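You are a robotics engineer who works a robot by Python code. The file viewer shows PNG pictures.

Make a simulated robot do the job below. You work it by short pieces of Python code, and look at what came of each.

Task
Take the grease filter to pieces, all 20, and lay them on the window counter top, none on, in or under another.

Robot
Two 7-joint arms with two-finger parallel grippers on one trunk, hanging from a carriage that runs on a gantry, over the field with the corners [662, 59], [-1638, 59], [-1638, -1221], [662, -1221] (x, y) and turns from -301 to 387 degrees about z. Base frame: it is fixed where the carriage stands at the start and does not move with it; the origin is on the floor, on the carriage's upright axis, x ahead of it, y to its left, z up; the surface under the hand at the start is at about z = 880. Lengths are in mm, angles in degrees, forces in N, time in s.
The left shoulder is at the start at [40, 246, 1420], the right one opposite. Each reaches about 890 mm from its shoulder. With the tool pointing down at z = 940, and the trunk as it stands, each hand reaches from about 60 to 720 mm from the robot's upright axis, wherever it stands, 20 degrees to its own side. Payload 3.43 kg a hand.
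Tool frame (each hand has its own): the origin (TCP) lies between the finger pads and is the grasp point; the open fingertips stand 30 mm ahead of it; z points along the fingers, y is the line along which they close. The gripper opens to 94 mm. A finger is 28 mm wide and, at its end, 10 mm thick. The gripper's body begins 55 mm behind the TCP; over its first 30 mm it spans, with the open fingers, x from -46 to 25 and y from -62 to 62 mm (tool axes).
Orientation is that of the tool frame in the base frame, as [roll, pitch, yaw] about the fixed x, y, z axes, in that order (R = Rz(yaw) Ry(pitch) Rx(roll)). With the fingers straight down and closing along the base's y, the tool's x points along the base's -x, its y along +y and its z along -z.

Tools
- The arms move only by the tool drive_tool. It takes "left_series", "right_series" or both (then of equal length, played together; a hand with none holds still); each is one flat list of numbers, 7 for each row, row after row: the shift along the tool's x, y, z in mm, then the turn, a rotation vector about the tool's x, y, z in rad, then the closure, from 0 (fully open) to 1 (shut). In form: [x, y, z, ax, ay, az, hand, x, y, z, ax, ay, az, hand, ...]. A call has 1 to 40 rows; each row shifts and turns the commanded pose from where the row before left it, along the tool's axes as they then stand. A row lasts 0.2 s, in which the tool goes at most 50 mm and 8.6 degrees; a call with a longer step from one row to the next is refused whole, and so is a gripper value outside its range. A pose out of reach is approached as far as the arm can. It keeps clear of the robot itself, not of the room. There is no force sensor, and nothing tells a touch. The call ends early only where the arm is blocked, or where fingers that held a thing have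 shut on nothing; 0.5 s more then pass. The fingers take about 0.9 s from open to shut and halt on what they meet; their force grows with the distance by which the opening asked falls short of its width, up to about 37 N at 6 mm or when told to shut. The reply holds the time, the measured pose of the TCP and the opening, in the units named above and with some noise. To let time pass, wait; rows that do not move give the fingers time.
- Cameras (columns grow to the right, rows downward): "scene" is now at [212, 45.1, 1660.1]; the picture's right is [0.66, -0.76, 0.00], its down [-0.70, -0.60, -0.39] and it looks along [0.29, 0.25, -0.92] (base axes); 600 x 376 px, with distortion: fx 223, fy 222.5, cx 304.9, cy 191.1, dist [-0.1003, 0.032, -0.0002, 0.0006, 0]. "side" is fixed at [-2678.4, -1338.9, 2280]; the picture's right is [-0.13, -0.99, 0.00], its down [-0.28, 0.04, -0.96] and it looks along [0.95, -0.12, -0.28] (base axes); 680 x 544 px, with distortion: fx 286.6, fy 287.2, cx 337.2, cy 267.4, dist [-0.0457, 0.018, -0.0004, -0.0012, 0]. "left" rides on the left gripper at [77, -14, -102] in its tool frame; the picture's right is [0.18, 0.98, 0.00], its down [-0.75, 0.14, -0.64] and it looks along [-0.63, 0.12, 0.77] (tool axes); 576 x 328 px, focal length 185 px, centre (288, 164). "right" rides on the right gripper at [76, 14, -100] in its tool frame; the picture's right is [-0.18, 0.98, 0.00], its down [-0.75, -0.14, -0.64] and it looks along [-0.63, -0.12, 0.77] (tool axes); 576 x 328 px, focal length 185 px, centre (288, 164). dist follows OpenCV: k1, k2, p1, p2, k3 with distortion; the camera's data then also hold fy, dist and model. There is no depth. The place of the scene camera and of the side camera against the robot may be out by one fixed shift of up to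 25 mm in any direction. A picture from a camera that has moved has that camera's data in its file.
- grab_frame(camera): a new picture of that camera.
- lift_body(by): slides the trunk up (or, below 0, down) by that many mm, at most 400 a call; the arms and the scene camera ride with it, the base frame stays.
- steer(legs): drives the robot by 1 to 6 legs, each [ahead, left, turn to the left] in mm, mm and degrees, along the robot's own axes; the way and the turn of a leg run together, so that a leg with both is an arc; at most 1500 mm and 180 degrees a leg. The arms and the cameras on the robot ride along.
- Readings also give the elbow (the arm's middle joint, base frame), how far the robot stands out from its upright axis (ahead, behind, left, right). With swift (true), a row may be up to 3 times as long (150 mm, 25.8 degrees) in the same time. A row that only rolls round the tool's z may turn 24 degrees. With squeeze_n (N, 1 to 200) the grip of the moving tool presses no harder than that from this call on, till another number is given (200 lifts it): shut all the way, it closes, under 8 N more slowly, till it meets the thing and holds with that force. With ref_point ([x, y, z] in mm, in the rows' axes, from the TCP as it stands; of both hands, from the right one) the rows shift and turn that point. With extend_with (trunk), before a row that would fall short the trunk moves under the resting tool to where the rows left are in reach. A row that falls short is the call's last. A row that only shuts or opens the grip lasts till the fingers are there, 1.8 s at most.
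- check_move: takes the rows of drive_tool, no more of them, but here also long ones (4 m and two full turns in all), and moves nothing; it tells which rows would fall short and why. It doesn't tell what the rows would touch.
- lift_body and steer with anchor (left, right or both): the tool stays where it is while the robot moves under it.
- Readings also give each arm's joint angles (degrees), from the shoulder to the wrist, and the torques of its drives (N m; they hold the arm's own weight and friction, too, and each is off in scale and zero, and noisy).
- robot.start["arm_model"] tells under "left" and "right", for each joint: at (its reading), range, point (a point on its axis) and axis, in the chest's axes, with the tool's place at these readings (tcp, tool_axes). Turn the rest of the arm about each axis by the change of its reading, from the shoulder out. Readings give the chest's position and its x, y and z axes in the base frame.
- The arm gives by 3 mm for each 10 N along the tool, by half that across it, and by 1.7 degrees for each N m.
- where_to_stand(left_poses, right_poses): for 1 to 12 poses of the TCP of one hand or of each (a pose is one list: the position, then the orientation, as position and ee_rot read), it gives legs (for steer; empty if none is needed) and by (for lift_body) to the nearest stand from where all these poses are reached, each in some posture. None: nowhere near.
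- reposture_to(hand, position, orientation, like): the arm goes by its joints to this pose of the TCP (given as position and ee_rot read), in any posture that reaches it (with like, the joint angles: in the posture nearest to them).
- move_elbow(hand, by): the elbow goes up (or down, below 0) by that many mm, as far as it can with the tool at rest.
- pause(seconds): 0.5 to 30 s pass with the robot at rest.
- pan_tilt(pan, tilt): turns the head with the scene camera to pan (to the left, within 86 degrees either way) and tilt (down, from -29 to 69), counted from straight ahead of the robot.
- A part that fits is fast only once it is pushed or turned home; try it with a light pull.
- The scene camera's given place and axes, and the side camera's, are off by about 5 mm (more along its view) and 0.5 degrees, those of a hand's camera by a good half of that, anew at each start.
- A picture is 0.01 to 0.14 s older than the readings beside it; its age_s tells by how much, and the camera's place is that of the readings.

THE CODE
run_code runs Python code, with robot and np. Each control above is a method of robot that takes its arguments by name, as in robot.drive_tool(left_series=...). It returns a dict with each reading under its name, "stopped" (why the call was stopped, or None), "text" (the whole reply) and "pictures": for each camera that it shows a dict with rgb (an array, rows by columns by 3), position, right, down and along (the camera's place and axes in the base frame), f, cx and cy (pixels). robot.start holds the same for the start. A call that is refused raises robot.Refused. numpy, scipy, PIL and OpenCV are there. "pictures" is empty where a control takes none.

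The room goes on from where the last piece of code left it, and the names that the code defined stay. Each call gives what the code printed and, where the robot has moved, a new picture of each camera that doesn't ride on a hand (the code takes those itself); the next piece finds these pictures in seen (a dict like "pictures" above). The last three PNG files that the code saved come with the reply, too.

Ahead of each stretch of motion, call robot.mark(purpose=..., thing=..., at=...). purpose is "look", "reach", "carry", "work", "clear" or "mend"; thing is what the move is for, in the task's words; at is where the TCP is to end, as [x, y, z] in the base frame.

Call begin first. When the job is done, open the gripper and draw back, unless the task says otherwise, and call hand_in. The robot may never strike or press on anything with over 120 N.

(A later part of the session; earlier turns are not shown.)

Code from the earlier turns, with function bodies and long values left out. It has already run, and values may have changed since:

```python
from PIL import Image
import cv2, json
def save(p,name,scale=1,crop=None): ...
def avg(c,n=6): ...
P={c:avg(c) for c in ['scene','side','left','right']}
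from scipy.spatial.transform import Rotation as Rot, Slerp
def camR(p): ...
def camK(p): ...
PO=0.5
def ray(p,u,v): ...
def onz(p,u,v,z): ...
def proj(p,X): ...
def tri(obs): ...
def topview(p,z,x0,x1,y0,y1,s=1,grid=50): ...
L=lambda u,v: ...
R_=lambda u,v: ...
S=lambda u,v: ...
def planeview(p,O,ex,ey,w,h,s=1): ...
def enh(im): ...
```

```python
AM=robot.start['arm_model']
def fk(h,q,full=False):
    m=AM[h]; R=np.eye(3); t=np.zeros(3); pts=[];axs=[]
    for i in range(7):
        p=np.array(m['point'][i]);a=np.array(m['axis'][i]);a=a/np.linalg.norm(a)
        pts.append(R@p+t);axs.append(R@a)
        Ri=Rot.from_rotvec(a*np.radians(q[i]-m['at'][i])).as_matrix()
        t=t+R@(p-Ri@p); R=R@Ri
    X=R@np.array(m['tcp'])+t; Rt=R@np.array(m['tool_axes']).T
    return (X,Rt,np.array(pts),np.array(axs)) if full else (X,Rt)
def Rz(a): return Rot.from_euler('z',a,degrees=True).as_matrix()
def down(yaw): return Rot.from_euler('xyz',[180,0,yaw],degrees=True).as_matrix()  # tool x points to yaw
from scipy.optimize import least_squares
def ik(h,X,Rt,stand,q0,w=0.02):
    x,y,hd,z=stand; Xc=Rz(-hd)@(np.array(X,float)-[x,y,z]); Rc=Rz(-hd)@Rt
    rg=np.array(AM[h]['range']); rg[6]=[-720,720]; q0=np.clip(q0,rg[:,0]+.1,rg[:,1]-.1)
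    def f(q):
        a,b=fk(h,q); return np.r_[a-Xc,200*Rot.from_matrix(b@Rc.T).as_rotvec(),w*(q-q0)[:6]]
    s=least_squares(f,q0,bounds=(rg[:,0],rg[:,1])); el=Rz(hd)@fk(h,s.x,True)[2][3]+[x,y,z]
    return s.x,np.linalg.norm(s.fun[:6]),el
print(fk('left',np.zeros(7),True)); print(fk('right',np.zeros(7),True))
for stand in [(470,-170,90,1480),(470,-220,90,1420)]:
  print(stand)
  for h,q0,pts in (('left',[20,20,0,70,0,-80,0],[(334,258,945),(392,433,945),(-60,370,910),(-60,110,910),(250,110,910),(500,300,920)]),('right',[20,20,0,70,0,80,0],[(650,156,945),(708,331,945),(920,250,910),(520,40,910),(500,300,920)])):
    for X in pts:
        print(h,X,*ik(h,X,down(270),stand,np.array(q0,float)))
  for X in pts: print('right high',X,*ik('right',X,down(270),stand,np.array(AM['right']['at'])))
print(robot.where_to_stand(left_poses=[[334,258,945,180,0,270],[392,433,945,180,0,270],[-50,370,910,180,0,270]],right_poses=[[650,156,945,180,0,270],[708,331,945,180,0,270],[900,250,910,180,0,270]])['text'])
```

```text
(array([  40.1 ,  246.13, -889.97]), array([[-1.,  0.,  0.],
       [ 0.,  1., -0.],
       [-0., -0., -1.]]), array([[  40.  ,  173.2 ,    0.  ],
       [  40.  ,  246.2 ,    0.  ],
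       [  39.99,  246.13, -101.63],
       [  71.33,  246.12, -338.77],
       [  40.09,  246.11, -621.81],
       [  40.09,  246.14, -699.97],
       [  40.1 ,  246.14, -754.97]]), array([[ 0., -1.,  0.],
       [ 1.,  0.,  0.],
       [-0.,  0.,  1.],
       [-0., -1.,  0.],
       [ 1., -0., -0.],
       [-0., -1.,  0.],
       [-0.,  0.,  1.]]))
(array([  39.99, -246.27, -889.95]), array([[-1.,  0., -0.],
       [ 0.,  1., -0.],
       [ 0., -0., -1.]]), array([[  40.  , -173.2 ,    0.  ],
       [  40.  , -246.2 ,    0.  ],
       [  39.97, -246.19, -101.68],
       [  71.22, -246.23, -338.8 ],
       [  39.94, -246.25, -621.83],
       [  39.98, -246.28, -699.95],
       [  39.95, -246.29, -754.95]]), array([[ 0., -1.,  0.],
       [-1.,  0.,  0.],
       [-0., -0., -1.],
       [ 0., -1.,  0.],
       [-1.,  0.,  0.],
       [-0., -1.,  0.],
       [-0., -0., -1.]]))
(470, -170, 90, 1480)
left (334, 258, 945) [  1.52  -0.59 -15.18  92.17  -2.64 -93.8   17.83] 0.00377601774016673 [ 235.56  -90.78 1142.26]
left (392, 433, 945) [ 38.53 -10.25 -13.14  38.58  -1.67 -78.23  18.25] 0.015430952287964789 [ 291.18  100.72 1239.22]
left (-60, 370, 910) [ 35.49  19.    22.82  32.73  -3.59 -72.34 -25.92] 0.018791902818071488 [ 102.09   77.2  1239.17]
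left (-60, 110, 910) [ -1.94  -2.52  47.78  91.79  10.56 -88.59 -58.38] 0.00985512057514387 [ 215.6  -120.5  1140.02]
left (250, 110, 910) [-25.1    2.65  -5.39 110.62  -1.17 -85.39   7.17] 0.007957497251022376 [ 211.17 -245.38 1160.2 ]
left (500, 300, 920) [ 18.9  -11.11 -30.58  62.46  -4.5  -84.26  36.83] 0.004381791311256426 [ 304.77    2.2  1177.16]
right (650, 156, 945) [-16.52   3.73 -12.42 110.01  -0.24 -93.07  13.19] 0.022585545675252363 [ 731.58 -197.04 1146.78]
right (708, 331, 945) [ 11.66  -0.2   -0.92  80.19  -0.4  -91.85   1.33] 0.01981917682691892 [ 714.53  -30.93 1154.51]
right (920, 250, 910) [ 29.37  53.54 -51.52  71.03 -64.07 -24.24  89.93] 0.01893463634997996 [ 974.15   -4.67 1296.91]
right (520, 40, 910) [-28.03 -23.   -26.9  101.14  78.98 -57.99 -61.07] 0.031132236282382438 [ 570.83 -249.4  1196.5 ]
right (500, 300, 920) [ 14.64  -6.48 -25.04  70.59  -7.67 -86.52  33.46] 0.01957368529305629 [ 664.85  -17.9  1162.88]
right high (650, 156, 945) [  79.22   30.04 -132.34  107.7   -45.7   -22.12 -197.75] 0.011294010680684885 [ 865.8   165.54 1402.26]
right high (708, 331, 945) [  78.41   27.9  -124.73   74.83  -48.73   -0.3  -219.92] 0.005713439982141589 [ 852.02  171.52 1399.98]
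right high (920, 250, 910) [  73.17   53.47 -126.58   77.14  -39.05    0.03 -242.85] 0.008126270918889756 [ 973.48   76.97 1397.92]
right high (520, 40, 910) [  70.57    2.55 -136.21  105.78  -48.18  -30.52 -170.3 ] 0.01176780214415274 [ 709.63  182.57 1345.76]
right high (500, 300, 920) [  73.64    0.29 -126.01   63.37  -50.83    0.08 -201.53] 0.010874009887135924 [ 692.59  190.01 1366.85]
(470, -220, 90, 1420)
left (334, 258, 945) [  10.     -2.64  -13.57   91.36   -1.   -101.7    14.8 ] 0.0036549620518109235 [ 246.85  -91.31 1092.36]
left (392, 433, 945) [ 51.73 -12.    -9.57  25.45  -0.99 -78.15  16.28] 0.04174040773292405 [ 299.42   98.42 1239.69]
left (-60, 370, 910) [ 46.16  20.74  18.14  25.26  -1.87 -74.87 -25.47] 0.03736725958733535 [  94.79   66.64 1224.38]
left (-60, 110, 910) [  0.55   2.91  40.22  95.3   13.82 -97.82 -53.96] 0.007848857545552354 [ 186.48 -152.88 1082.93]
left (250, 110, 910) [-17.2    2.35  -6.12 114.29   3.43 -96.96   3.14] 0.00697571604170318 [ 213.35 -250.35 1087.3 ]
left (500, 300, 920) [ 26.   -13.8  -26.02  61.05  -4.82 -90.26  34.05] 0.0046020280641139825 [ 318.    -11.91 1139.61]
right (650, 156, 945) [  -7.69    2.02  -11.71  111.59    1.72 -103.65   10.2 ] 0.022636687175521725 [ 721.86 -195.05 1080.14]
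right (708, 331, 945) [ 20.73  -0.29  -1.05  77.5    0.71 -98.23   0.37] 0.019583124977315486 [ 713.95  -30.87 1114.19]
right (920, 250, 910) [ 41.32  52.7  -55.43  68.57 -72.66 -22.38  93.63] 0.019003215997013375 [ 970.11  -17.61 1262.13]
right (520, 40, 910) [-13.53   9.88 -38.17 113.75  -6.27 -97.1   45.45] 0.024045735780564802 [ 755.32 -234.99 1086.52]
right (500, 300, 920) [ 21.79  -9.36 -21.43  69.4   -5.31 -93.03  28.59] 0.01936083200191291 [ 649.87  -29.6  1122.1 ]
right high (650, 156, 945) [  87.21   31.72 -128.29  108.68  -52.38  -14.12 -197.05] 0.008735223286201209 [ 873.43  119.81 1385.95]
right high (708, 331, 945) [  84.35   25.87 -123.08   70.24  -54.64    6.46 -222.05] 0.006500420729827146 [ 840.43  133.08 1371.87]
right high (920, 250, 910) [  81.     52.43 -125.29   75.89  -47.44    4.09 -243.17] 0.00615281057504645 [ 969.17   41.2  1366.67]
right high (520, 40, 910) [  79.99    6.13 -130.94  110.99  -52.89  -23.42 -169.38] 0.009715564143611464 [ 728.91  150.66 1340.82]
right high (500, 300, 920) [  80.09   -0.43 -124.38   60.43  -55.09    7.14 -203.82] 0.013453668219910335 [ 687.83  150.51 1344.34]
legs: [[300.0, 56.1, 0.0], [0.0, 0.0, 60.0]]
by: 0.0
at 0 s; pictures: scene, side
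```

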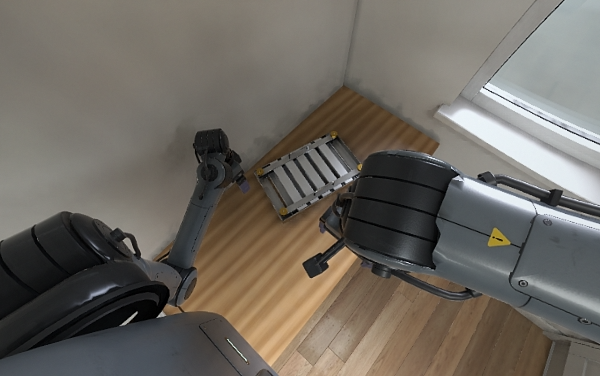

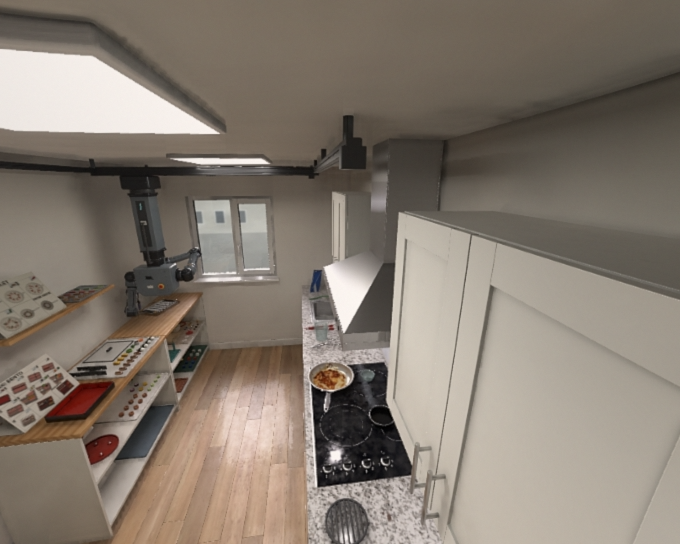

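```python
ST=dict(robot.start); GRIP={'left':0.,'right':0.}; SHOTS=[]
def upd(r):
    for k,v in r.items():
        if k not in('pictures',): ST[k]=v
    if r.get('stopped'): print('STOPPED:',r['stopped'])
    return r
def pose(h): return np.array(ST[h+'_position'],float),Rot.from_euler('xyz',ST[h+'_ee_rot'],degrees=True).as_matrix()
def yawof(R): return np.degrees(np.arctan2(R[1,0],R[0,0]))%360
def show(hs=('left','right')):
    for h in ([hs] if isinstance(hs,str) else hs):
        X,R=pose(h); print(h,X,'yaw %.1f'%yawof(R),'z',np.round(R[:,2],3).tolist(),'gap',ST[h+'_finger_gap'],'q',ST[h+'_joint angles'],'tq',ST[h+'_joint torques'],'el',ST[h+'_elbow'])
    print('t',ST['t'],'stand',ST['robot x, y, heading'],'chest',ST['chest position'])
def cl(gap): return float(np.clip(1-gap/94,0,1))
def seg(a,b,v=45,n=None,w=8.2):
    # a,b: (X,R,closure); returns list of poses after a up to b
    rv=Rot.from_matrix(a[1].T@b[1]).as_rotvec(); d=np.linalg.norm(np.array(b[0])-a[0])
    if n is None: n=max(1,int(np.ceil(max(d/v,np.degrees(np.linalg.norm(rv))/w)-1e-6)))
    return [(a[0]+(np.array(b[0],float)-a[0])*i/n,a[1]@Rot.from_rotvec(rv*i/n).as_matrix(),a[2]+(b[2]-a[2])*i/n) for i in range(1,n+1)]
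def cur(h): return (*pose(h),GRIP[h])
def rows(ps):
    o=[]
    for a,b in zip(ps[:-1],ps[1:]):
        o+=[*(a[1].T@(b[0]-a[0])),*Rot.from_matrix(a[1].T@b[1]).as_rotvec(),float(np.clip(b[2],0,1))]
    return [round(float(x),6) for x in o]
def chk(**ps):
    print(robot.check_move(**{h+'_series':rows(p) for h,p in pad(ps).items()})['text'])
def pad(ps):
    n=max(len(p) for p in ps.values()); return {h:list(p)+[p[-1]]*(n-len(p)) for h,p in ps.items()}
CMD={}
def go(left=None,right=None,**kw):
    ps=pad({h:p for h,p in (('left',left),('right',right)) if p is not None})
    r=upd(robot.drive_tool(**{h+'_series':rows(p) for h,p in ps.items()},**kw))
    for h,p in ps.items(): GRIP[h]=p[-1][2]; CMD[h]=p[-1]
    if r.get('stopped'): print(r['text']); raise RuntimeError('stopped')
    return r
def shot(h,tag='',n=4):
    p=avg(h,n); p['cam']=h; p['tag']=tag
    if h in GRIP: p['X'],p['R']=pose(h); p['gap']=ST[h+'_finger_gap']
    SHOTS.append(p); return p
for h in GRIP: shot(h,'start')
a=cur('left')
ps=[a]+seg(a,([303,405,1003],down(180),0.),n=1)
ps+=seg(ps[-1],([334,258,1010],down(140),cl(60)),v=35)
chk(left=ps)
print(robot.grab_frame(camera='left').keys())
for h in GRIP:
    for i in range(3):
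        p=robot.grab_frame(camera=h)['pictures'][h]; print(p['position'],p['along'].tolist())
```

```text
left hand would fall short: row 1 (row 1: the arm would meet the robot's body; short by 35.0 mm and 0.0 degrees; another posture of the arm reaches the last pose; with extend_with the robot looks for a place from which the rows are in reach)
dict_keys(['stopped', 'text', 'taken', 'pictures'])
[ 220.   429.  1101.8] [0.6314, 0.1191, -0.7662]
[ 220.   429.  1101.8] [0.6314, 0.1191, -0.7662]
[ 220.   429.  1101.8] [0.6314, 0.1191, -0.7662]
[ 242.6   54.1 1319.9] [0.6304, -0.1181, -0.7673]
[ 242.6   54.1 1319.9] [0.6304, -0.1181, -0.7673]
[ 242.6   54.1 1319.9] [0.6304, -0.1181, -0.7673]
at 0 s; pictures: scene, side
```

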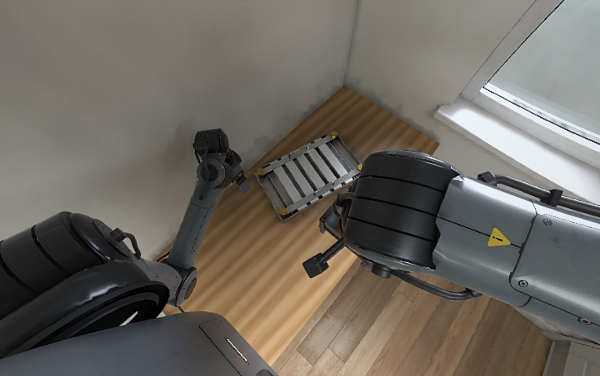

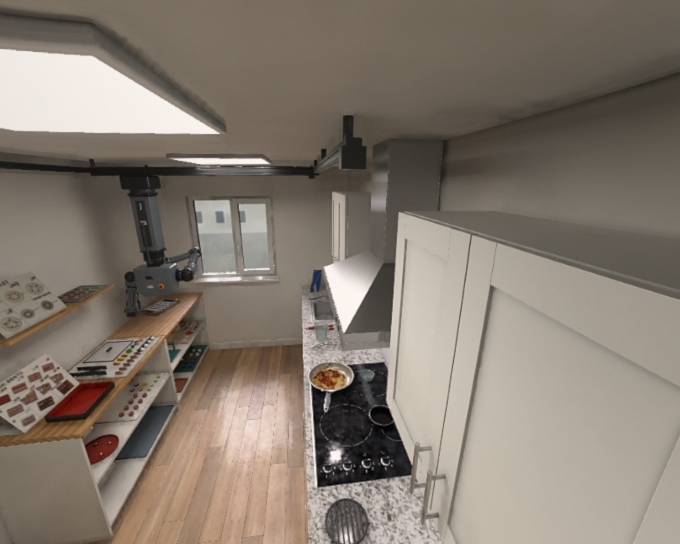

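```python
a=cur('left')
for z in (980,960,940,920,900,880,860):
    ps=[a]+seg(a,([297,444,z],down(180),0.),n=1)
    ps+=seg(ps[-1],([334,258,z],down(180),0.),n=1)
    ps+=seg(ps[-1],([334,258,z],down(260),0.),n=1)
    print(z,ik('left',[334,258,z],down(180),(0,0,0,1420),np.array([10,0,0,90,0,-90,0.]))[0]); chk(left=ps)
for stand in [(450,-120,90,1530),(450,-160,90,1520)]:
  print(stand)
  for h,q0,pts in (('left',[20,10,0,70,0,-80,0],[(334,258,945),(392,433,945),(-60,370,910),(-60,110,910),(250,110,910),(250,110,1000),(500,300,920)]),('right',[20,10,0,70,0,-80,0],[(650,156,945),(650,156,1010),(708,331,945),(920,250,910),(520,40,910),(500,300,920)])):
    for X in pts:
        print(h,X,*ik(h,X,down(270),stand,np.array(q0,float)))
```

```text
980 [ -15.12   -0.31    1.95  123.66    0.63 -108.54   -2.56]
left hand would fall short: row 2, 3 (row 2: the arm would meet the robot's body; short by 158.0 mm and 0.0 degrees; another posture of the arm reaches the last pose; with extend_with the robot looks for a place from which the rows are in reach)
960 [ -15.87   -0.37    1.94  121.05    0.65 -105.18   -2.59]
left hand would fall short: row 2, 3 (row 2: the arm would meet the robot's body; short by 127.0 mm and 0.0 degrees; another posture of the arm reaches the last pose; with extend_with the robot looks for a place from which the rows are in reach)
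940 [ -16.4    -0.42    1.95  118.29    0.66 -101.89   -2.63]
left hand would fall short: row 2, 3 (row 2: the arm would meet the robot's body; short by 76.0 mm and 0.0 degrees; another posture of the arm reaches the last pose; with extend_with the robot looks for a place from which the rows are in reach)
920 [-16.73  -0.48   1.96 115.38   0.66 -98.65  -2.67]
every row is in reach
900 [-16.85  -0.53   1.99 112.32   0.64 -95.47  -2.7 ]
every row is in reach
880 [-16.79  -0.58   2.03 109.11   0.61 -92.32  -2.71]
every row is in reach
860 [-16.54  -0.62   2.07 105.74   0.55 -89.19  -2.71]
every row is in reach
(450, -120, 90, 1530)
left (334, 258, 945) [ -4.21   1.89 -20.33  90.85  -4.52 -86.24  24.92] 0.004370413758061636 [ 203.6   -75.61 1189.81]
left (392, 433, 945) [ 30.34 -10.44 -17.33  43.01  -0.27 -74.93  20.41] 0.010622700158925696 [ 274.44  113.25 1259.05]
left (-60, 370, 910) [ 25.02  14.99  26.19  41.87  -4.09 -70.71 -26.01] 0.01004805056875457 [ 102.89   82.38 1248.58]
left (-60, 110, 910) [ -5.17  -8.13  53.73  90.06   3.73 -80.43 -57.83] 0.011571521021737013 [ 226.8   -92.1  1190.78]
left (250, 110, 910) [-29.58   8.3  -11.91 105.8   -4.69 -75.15  18.96] 0.007449204964333299 [ 161.35 -219.27 1222.51]
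left (250, 110, 1000) [-33.49   7.39 -10.9  122.46  -1.52 -88.26  14.66] 0.008366353838603098 [ 166.2  -240.16 1232.21]
left (500, 300, 920) [ 14.71 -10.88 -36.6   59.38  -1.28 -77.6   39.22] 0.005746781434502656 [ 286.16   27.91 1218.04]
right (650, 156, 945) [-24.44   4.8   -9.58 107.96  -2.98 -83.08  13.65] 0.00695399204190898 [ 719.4  -191.83 1209.5 ]
right (650, 156, 1010) [-25.84   4.77  -9.8  119.24  -0.49 -93.    11.37] 0.007464127966301038 [ 719.1  -199.65 1212.32]
right (708, 331, 945) [  3.78   0.17   1.71  81.8   -0.68 -85.58  -1.05] 0.0032341649814319694 [ 698.14  -26.53 1193.99]
right (920, 250, 910) [  2.48   1.54  34.1   77.12   0.67 -80.04 -34.81] 0.00688167929337595 [ 722.86  -39.54 1193.23]
right (520, 40, 910) [-15.98  23.04 -52.59 104.12  -2.41 -76.32  58.34] 0.013289971678180319 [ 805.99 -150.26 1215.72]
right (500, 300, 920) [  7.06  -3.05 -27.07  73.15  -3.19 -80.81  30.37] 0.003675126117729108 [ 663.97  -10.89 1198.41]
(450, -160, 90, 1520)
left (334, 258, 945) [  1.53  -0.31 -18.39  85.91  -4.01 -87.46  22.4 ] 0.003591199378957331 [ 215.62  -81.25 1182.2 ]
left (392, 433, 945) [ 44.06 -13.39 -13.23  21.22   0.42 -66.87  18.35] 0.0590419815527148 [ 289.31  129.95 1305.61]
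left (-60, 370, 910) [ 36.48  18.41  21.19  24.6   -2.95 -64.82 -25.09] 0.037687855173871125 [  86.11   92.45 1281.76]
left (-60, 110, 910) [ -3.38  -4.81  48.44  88.07   4.91 -82.2  -53.48] 0.009904684056978343 [ 208.95 -119.27 1179.83]
left (250, 110, 910) [-24.29   5.41 -10.06 103.87  -3.8  -79.01  15.12] 0.006812292308346016 [ 177.38 -230.85 1199.44]
left (250, 110, 1000) [-26.88   5.08  -9.94 119.95  -0.53 -92.63  11.68] 0.0075900251361764775 [ 179.29 -245.27 1204.64]
left (500, 300, 920) [ 20.68 -13.88 -32.68  51.63  -0.42 -76.38  35.61] 0.007048636379802247 [ 301.59   19.38 1225.45]
right (650, 156, 945) [-18.38   3.02  -8.58 105.    -2.15 -86.38  11.23] 0.006253527093524886 [ 709.42 -197.47 1188.96]
right (650, 156, 1010) [-19.06   3.13  -8.97 115.84  -0.02 -96.54   9.51] 0.006749780838351482 [ 709.84 -201.39 1189.92]
right (708, 331, 945) [ 10.64   0.35   1.54  75.12  -0.78 -85.77  -0.81] 0.0019860349583387667 [ 699.14  -26.75 1192.8 ]
right (920, 250, 910) [  7.36   4.34  30.88  72.1    0.45 -80.63 -31.61] 0.005783681763726871 [ 737.88  -50.33 1189.59]
right (520, 40, 910) [-16.05  18.42 -44.92 103.45  -6.05 -79.16  53.72] 0.009796882991299704 [ 782.34 -189.55 1198.28]
right (500, 300, 920) [ 12.89  -5.49 -24.4   66.79  -2.58 -80.76  27.51] 0.0031655415118798775 [ 650.96  -17.34 1198.79]
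at 0 s; pictures: scene, side
```

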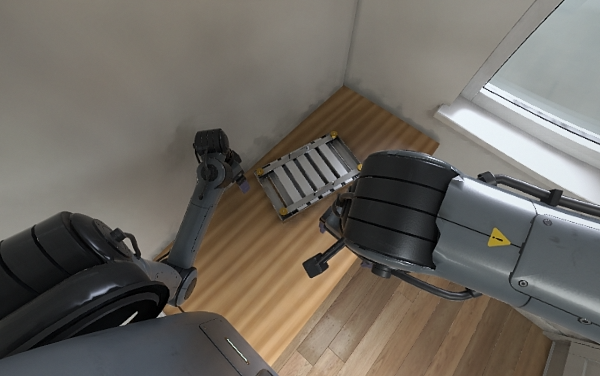

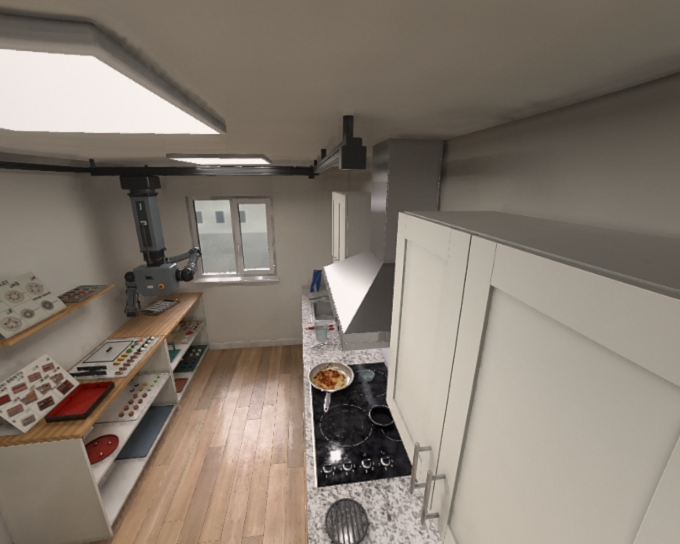

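```python
robot.mark(purpose='reach',thing='grease filter: near thumb nuts',at=[334,258,1010])
upd(robot.lift_body(by=110)); show(); shot('left','lifted'); shot('right','lifted')
a=cur('left')
ps=[a]+seg(a,([300,420,1075],down(178),0.),n=1)
ps+=seg(ps[-1],([308,380,1050],down(171),0.05),n=1)
ps+=seg(ps[-1],([334,258,1010],down(140),cl(60)),v=35)
t=robot.check_move(left_series=rows(ps))['text']; print(t)
if 'every row' in t:
    go(left=ps); shot('left','hover n1')
    q=ik('right',[276,-200,1010],down(50),(0,0,0,1530),np.array([-20,8,-10,115,0,-90,140.]))[0]; print(q)
    robot.mark(purpose='reach',thing='grease filter: near right thumb nut',at=[276,-200,1010])
    upd(robot.reposture_to(hand='right',position=[276,-200,1010],orientation=[180,0,50],like=[float(x) for x in q]))
show()
save(SHOTS[-1],'a.png',2)
```

```text
left [ 297.6  444.8 1110.2] yaw 180.0 z [-0.0, -0.0, -1.0] gap 93.8 q [-12.9, 5.9, 24.9, 120.7, 27.3, -113.7, -48.7] tq [4.74, 6.01, 1.76, 9.37, 0.0, -0.09, 0.03] el [-8.4, 295.2, 1198.6]
right [ 318.6   39.3 1329.7] yaw 180.0 z [0.002, -0.0, -1.0] gap 93.9 q [115.0, 4.1, -99.6, 116.9, -71.6, 18.7, -156.2] tq [13.83, 1.99, 11.58, -1.83, -0.21, 0.21, 0.08] el [348.9, -237.3, 1668.1]
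t 1.9 stand [0.6, -1.1, -0.0] chest [-0.2, -0.8, 1529.4]
every row is in reach
[-25.78   5.06 -10.25 119.24   0.8  -93.   140.61]
left [ 334.   256.9 1010.7] yaw 140.0 z [-0.0, 0.002, -1.0] gap 60.3 q [-16.4, 2.8, -3.3, 112.2, 16.1, -95.9, -52.0] tq [4.99, 0.64, 0.22, 9.67, 0.04, 0.06, -0.02] el [-28.0, 262.9, 1196.3]
right [ 274.  -200.1 1009.1] yaw 49.8 z [0.002, 0.0, -1.0] gap 93.9 q [-25.9, 6.0, -11.5, 119.4, 4.1, -92.6, 139.0] tq [3.03, -0.64, 0.33, 12.5, -0.19, 0.1, 0.04] el [-80.5, -277.8, 1213.5]
t 9.9 stand [0.6, -1.1, -0.0] chest [-0.4, -0.0, 1529.5]
at 10 s; pictures: scene, side, a.png
```

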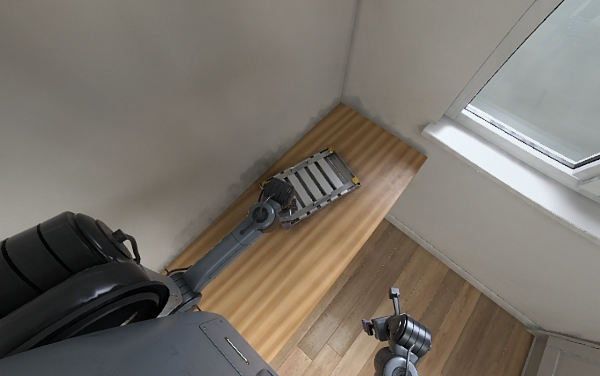

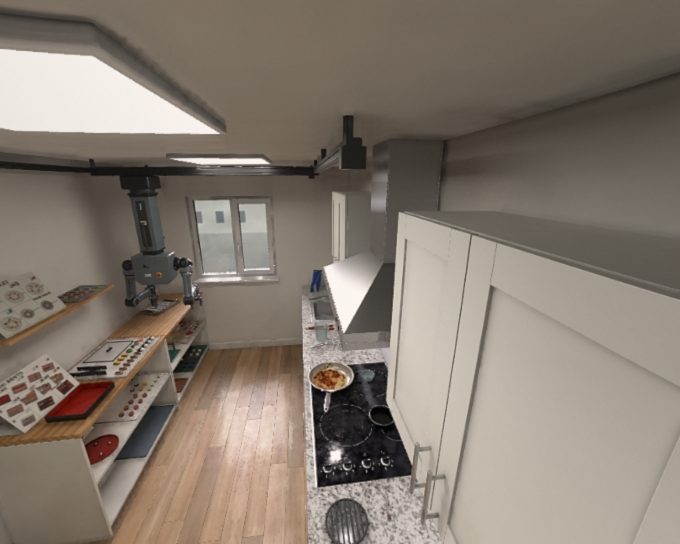

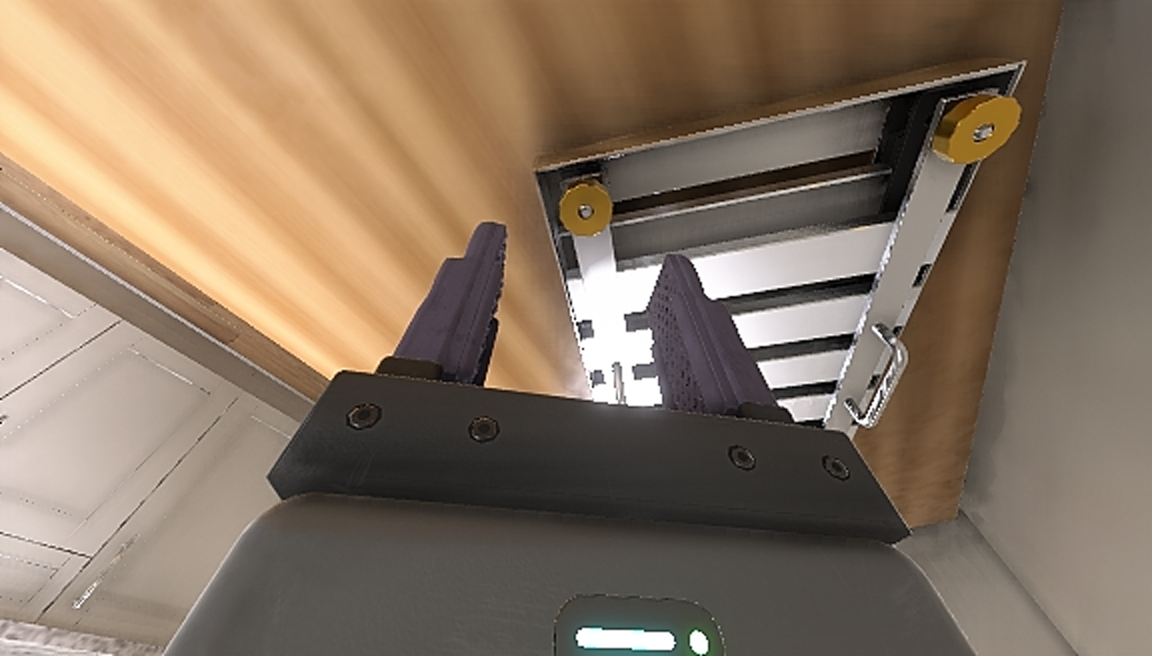

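```python
shot('scene','pre')
robot.mark(purpose='reach',thing='grease filter: near right thumb nut',at=[650,156,1010])
upd(robot.steer(legs=[[259,-447,90]],anchor='left'))
upd(robot.pan_tilt(pan=0,tilt=69))
show()
pl=shot('left','hover n1 b');pr=shot('right','hover n3');psn=shot('scene','stand')
save(pl,'a.png',2);save(pr,'b.png',2);save(psn,'c.png',4,(150,80,480,290))
```

```text
left [ 334.2  252.8 1011.5] yaw 139.2 z [-0.002, -0.0, -1.0] gap 60.3 q [-5.4, -0.8, -15.4, 101.7, -19.4, -97.1, -95.6] tq [7.99, -3.96, -0.54, 9.89, 0.06, 0.01, -0.03] el [212.0, -84.4, 1188.7]
right [ 647.   148.1 1009.7] yaw 139.3 z [-0.004, 0.001, -1.0] gap 93.9 q [-25.7, 5.4, -11.0, 119.2, 4.0, -93.0, 138.3] tq [3.01, -0.92, 0.27, 12.25, -0.15, 0.06, 0.08] el [713.2, -206.0, 1211.8]
t 24.1 stand [442.9, -119.8, 89.5] chest [444.5, -124.0, 1530.0]
at 24 s; pictures: scene, side, a.png, b.png, c.png
```

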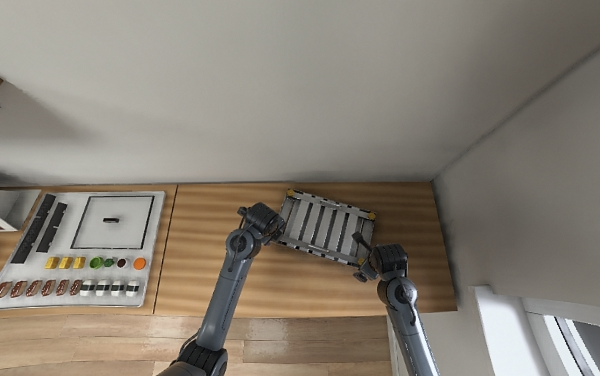

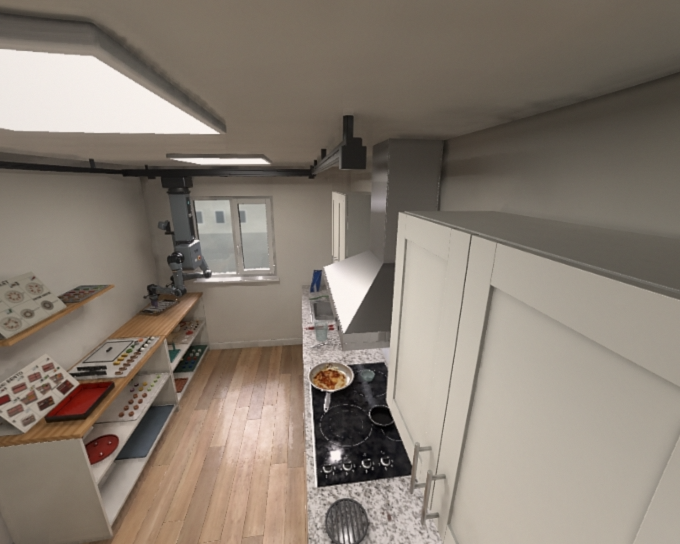

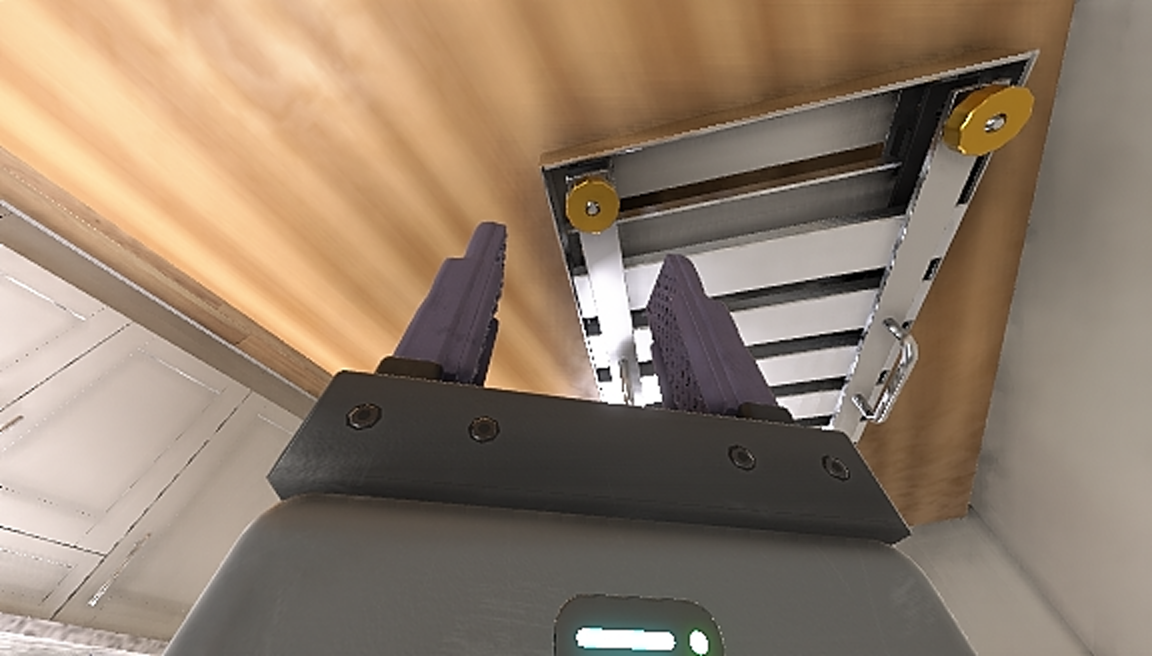

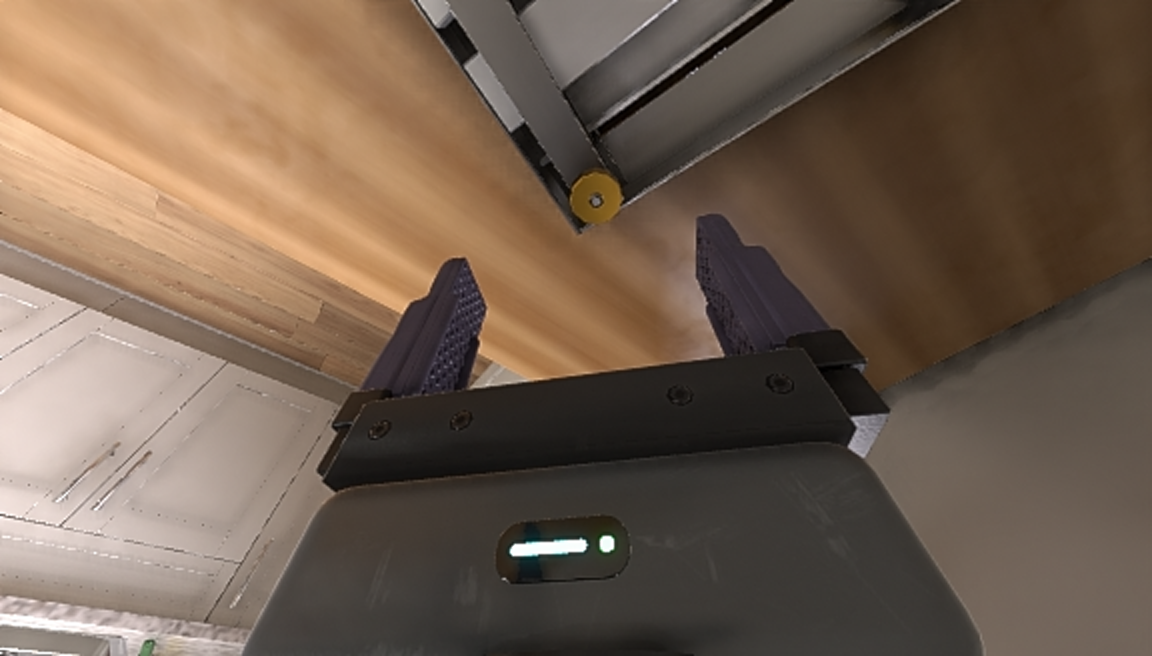

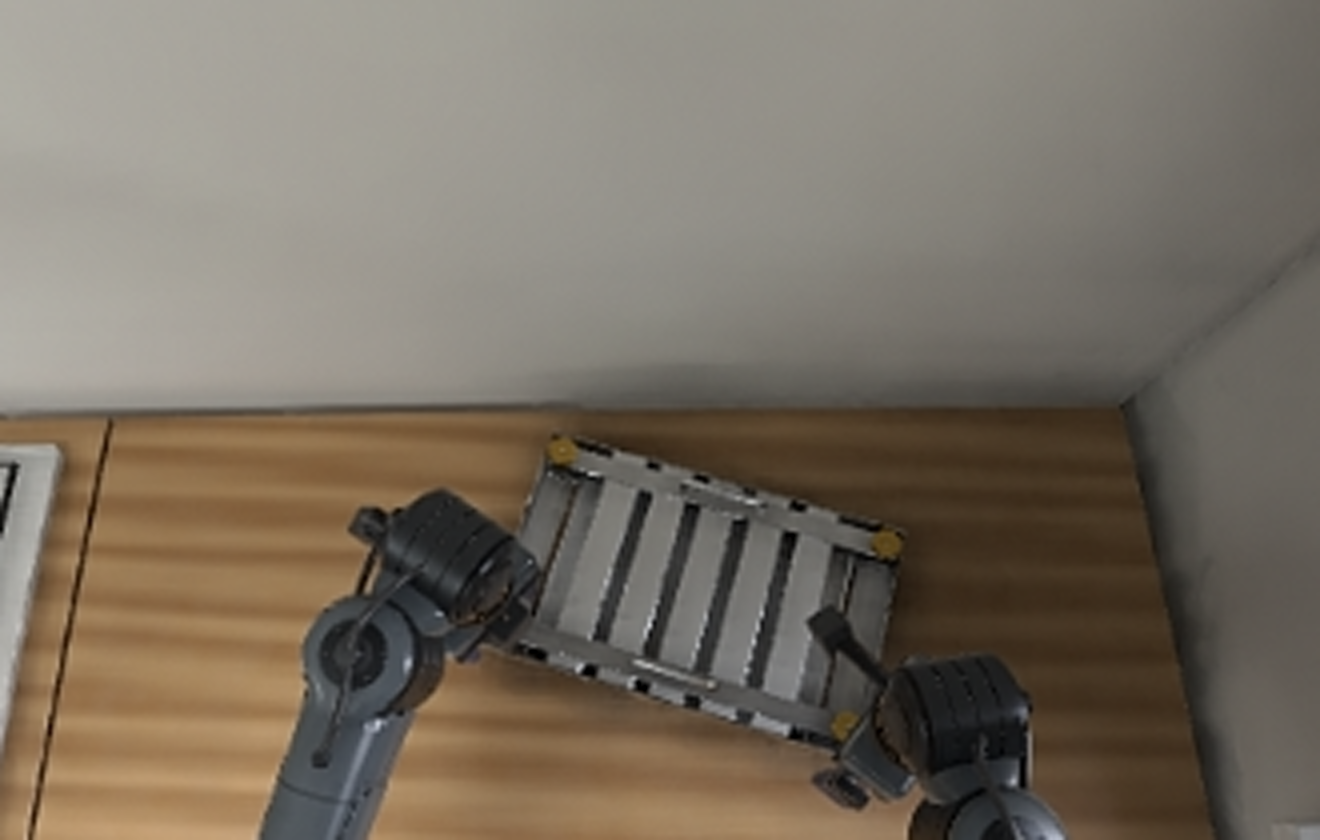

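```python
NUT={1:np.array([334,258,925.]),2:np.array([392,433,925.]),3:np.array([650,156,925.]),4:np.array([708,331,925.])}
def tile(p,uv,hw=24,s=6,marks=None,label=''):
    u0,v0=int(round(uv[0]))-hw,int(round(uv[1]))-hw
    im=cv2.copyMakeBorder(p['rgb'],200,200,200,200,cv2.BORDER_CONSTANT)[v0+200:v0+200+2*hw,u0+200:u0+200+2*hw]
    im=cv2.resize(im,None,fx=s,fy=s,interpolation=cv2.INTER_CUBIC)
    if marks is not None:
        for m in marks: cv2.circle(im,(int((m[0]-u0)*s),int((m[1]-v0)*s)),1,(0,255,255),-1)
    cv2.putText(im,f'{label} {u0},{v0}',(2,12),0,.45,(0,255,0),1); return im
def sheet(ts,name,nc=4):
    ts=list(ts)
    while len(ts)%nc: ts.append(np.zeros_like(ts[0]))
    Image.fromarray(np.vstack([np.hstack(ts[i:i+nc]) for i in range(0,len(ts),nc)])).save(name)
ts=[]
for i,p in enumerate(SHOTS):
    if p['cam']=='scene': continue
    print(i,p['cam'],p['tag'],p['R'].T@(p['position']-p['X']))
    for k,X in NUT.items():
        uv=proj(p,X)[0]
        if 0<uv[0]<576 and 0<uv[1]<328 and k!=4: ts.append(tile(p,uv,24,6,[uv],f'{i} n{k}'))
sheet(ts,'a.png',5)
```

```text
0 left start [  77.5  -15.5 -102.1]
1 right start [ 75.13  14.8  -99.13]
2 left lifted [  78.1  -14.4 -101.8]
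3 right lifted [ 74.63  12.9  -99.83]
4 left hover n1 [  77.59  -14.96 -102.49]
6 left hover n1 b [  77.52  -14.49 -101.64]
7 right hover n3 [ 73.79  15.27 -99.97]
at 24 s; pictures: a.png
```

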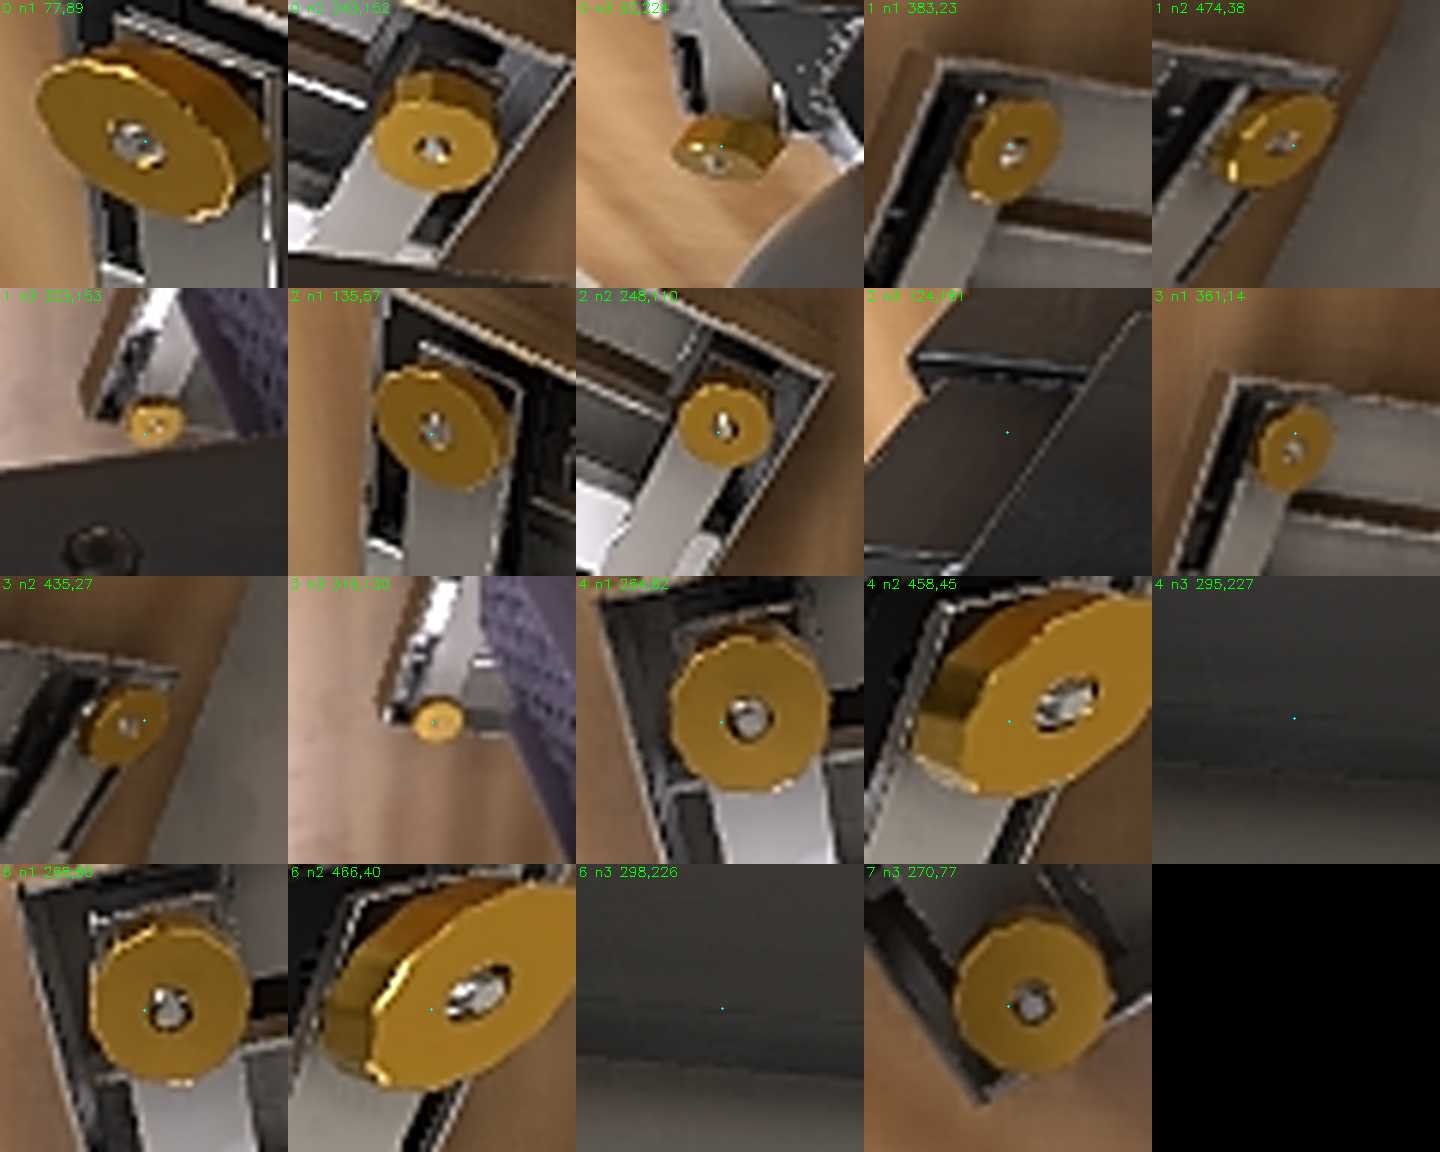

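```python
OBS=[]
def ob(i,name,u,v,sig=0.4): OBS.append((i,name,u,v,sig))
def obt(i,name,u0,v0,x,y,s=6,T=288,sig=.4): ob(i,name,u0+(x%T)/s,v0+(y%T)/s,sig)
obt(0,'n1',77,89,136,146);obt(0,'n2',243,152,434,149);obt(0,'n3',92,224,715,163)
obt(1,'n1',383,23,1013,152);obt(1,'n2',474,38,1283,142);obt(1,'n3',323,153,157,426)
obt(2,'n1',135,57,435,431);obt(2,'n2',248,110,724,427);obt(3,'n1',361,14,1295,450)
obt(3,'n2',435,27,129,726);obt(3,'n3',313,130,440,722)
obt(4,'n1',264,82,749,718);obt(4,'n2',458,45,1066,702);obt(6,'n1',268,80,170,1008);obt(6,'n2',466,40,478,994);obt(7,'n3',270,77,1032,1002)
CAL={'left':np.zeros(6),'right':np.zeros(6),'scene':np.zeros(6)}
def fix(p,c=None):
    c=CAL[p['cam']] if c is None else c
    R=camR(p); q=dict(p); q['position']=np.array(p['position'])+R@c[:3]; R=R@Rot.from_rotvec(np.radians(c[3:6])).as_matrix()
    q['right'],q['down'],q['along']=R.T; return q
PT={}
def ba(verbose=True):
    names=sorted({o[1] for o in OBS}); cams=['left','right','scene']
    x0=[]
    for n in names:
        x0+=list(PT[n] if n in PT else tri([(SHOTS[i],u,v) for i,m,u,v,s in OBS if m==n])[0])
    x0=np.r_[np.concatenate([CAL[c] for c in cams]),x0]
    ids=sorted({o[0] for o in OBS})
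    def f(x):
        F={i:fix(SHOTS[i],x[6*cams.index(SHOTS[i]['cam']):][:6]) for i in ids}
        r=[(proj(F[i],x[18+3*names.index(m):][:3])[0]-[u,v])/s for i,m,u,v,s in OBS]
        return np.r_[np.concatenate(r),x[:18]/np.array([2,2,3,.25,.25,.25]*2+[10,10,10,.5,.5,.5])]
    s=least_squares(f,x0,loss='soft_l1'); sd=np.sqrt(np.diag(np.linalg.pinv(s.jac.T@s.jac)))
    for j,c in enumerate(cams): CAL[c]=s.x[6*j:6*j+6]; print(c,CAL[c],'+-',sd[6*j:6*j+6])
    for j,n in enumerate(names): PT[n]=s.x[18+3*j:21+3*j]; print(n,PT[n],'+-',sd[18+3*j:21+3*j])
    if verbose: print([(o[0],o[1],np.round(s.fun[2*k:2*k+2]*o[4],1).tolist()) for k,o in enumerate(OBS)])
for n,(x,y) in {'n2':(563,450),'n4':(887,544),'n3':(846,722)}.items(): ob(8,n,150+x/4,80+y/4)
OBS=[o for o in OBS if o[1]!='n4']
ba()
save(SHOTS[6],'a.png',5,(170,70,420,230));save(SHOTS[7],'b.png',5,(160,70,450,230))
```

```text
left [-2.1  -0.47  4.39  0.03  0.06 -0.16] +- [1.4  1.75 2.49 0.19 0.19 0.19]
right [-3.67  0.56 -4.89  0.06  0.25  0.3 ] +- [2.4  1.74 3.36 0.2  0.27 0.24]
scene [-3.33 -4.81  1.48  0.22 -0.09  0.19] +- [6.56 7.22 5.64 0.45 0.41 0.35]
n1 [334.49 260.42 927.34] +- [1.46 1.23 3.09]
n2 [389.57 432.3  927.01] +- [2.17 1.41 3.32]
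n3 [648.89 159.69 928.52] +- [2.02 1.76 3.51]
[(0, 'n1', [0.1, -0.2]), (0, 'n2', [0.1, -0.1]), (0, 'n3', [0.1, -0.1]), (1, 'n1', [-0.2, 0.3]), (1, 'n2', [-0.5, 0.3]), (1, 'n3', [-0.6, 1.3]), (2, 'n1', [-0.3, 0.4]), (2, 'n2', [-0.3, 0.2]), (3, 'n1', [0.4, -1.3]), (3, 'n2', [0.8, -1.1]), (3, 'n3', [2.8, 0.2]), (4, 'n1', [-0.3, 0.2]), (4, 'n2', [-0.9, 0.5]), (6, 'n1', [0.3, -0.2]), (6, 'n2', [1.2, -0.5]), (7, 'n3', [-0.1, -0.1]), (8, 'n2', [0.0, -0.1]), (8, 'n3', [-0.1, 0.0])]
at 24 s; pictures: a.png, b.png
```

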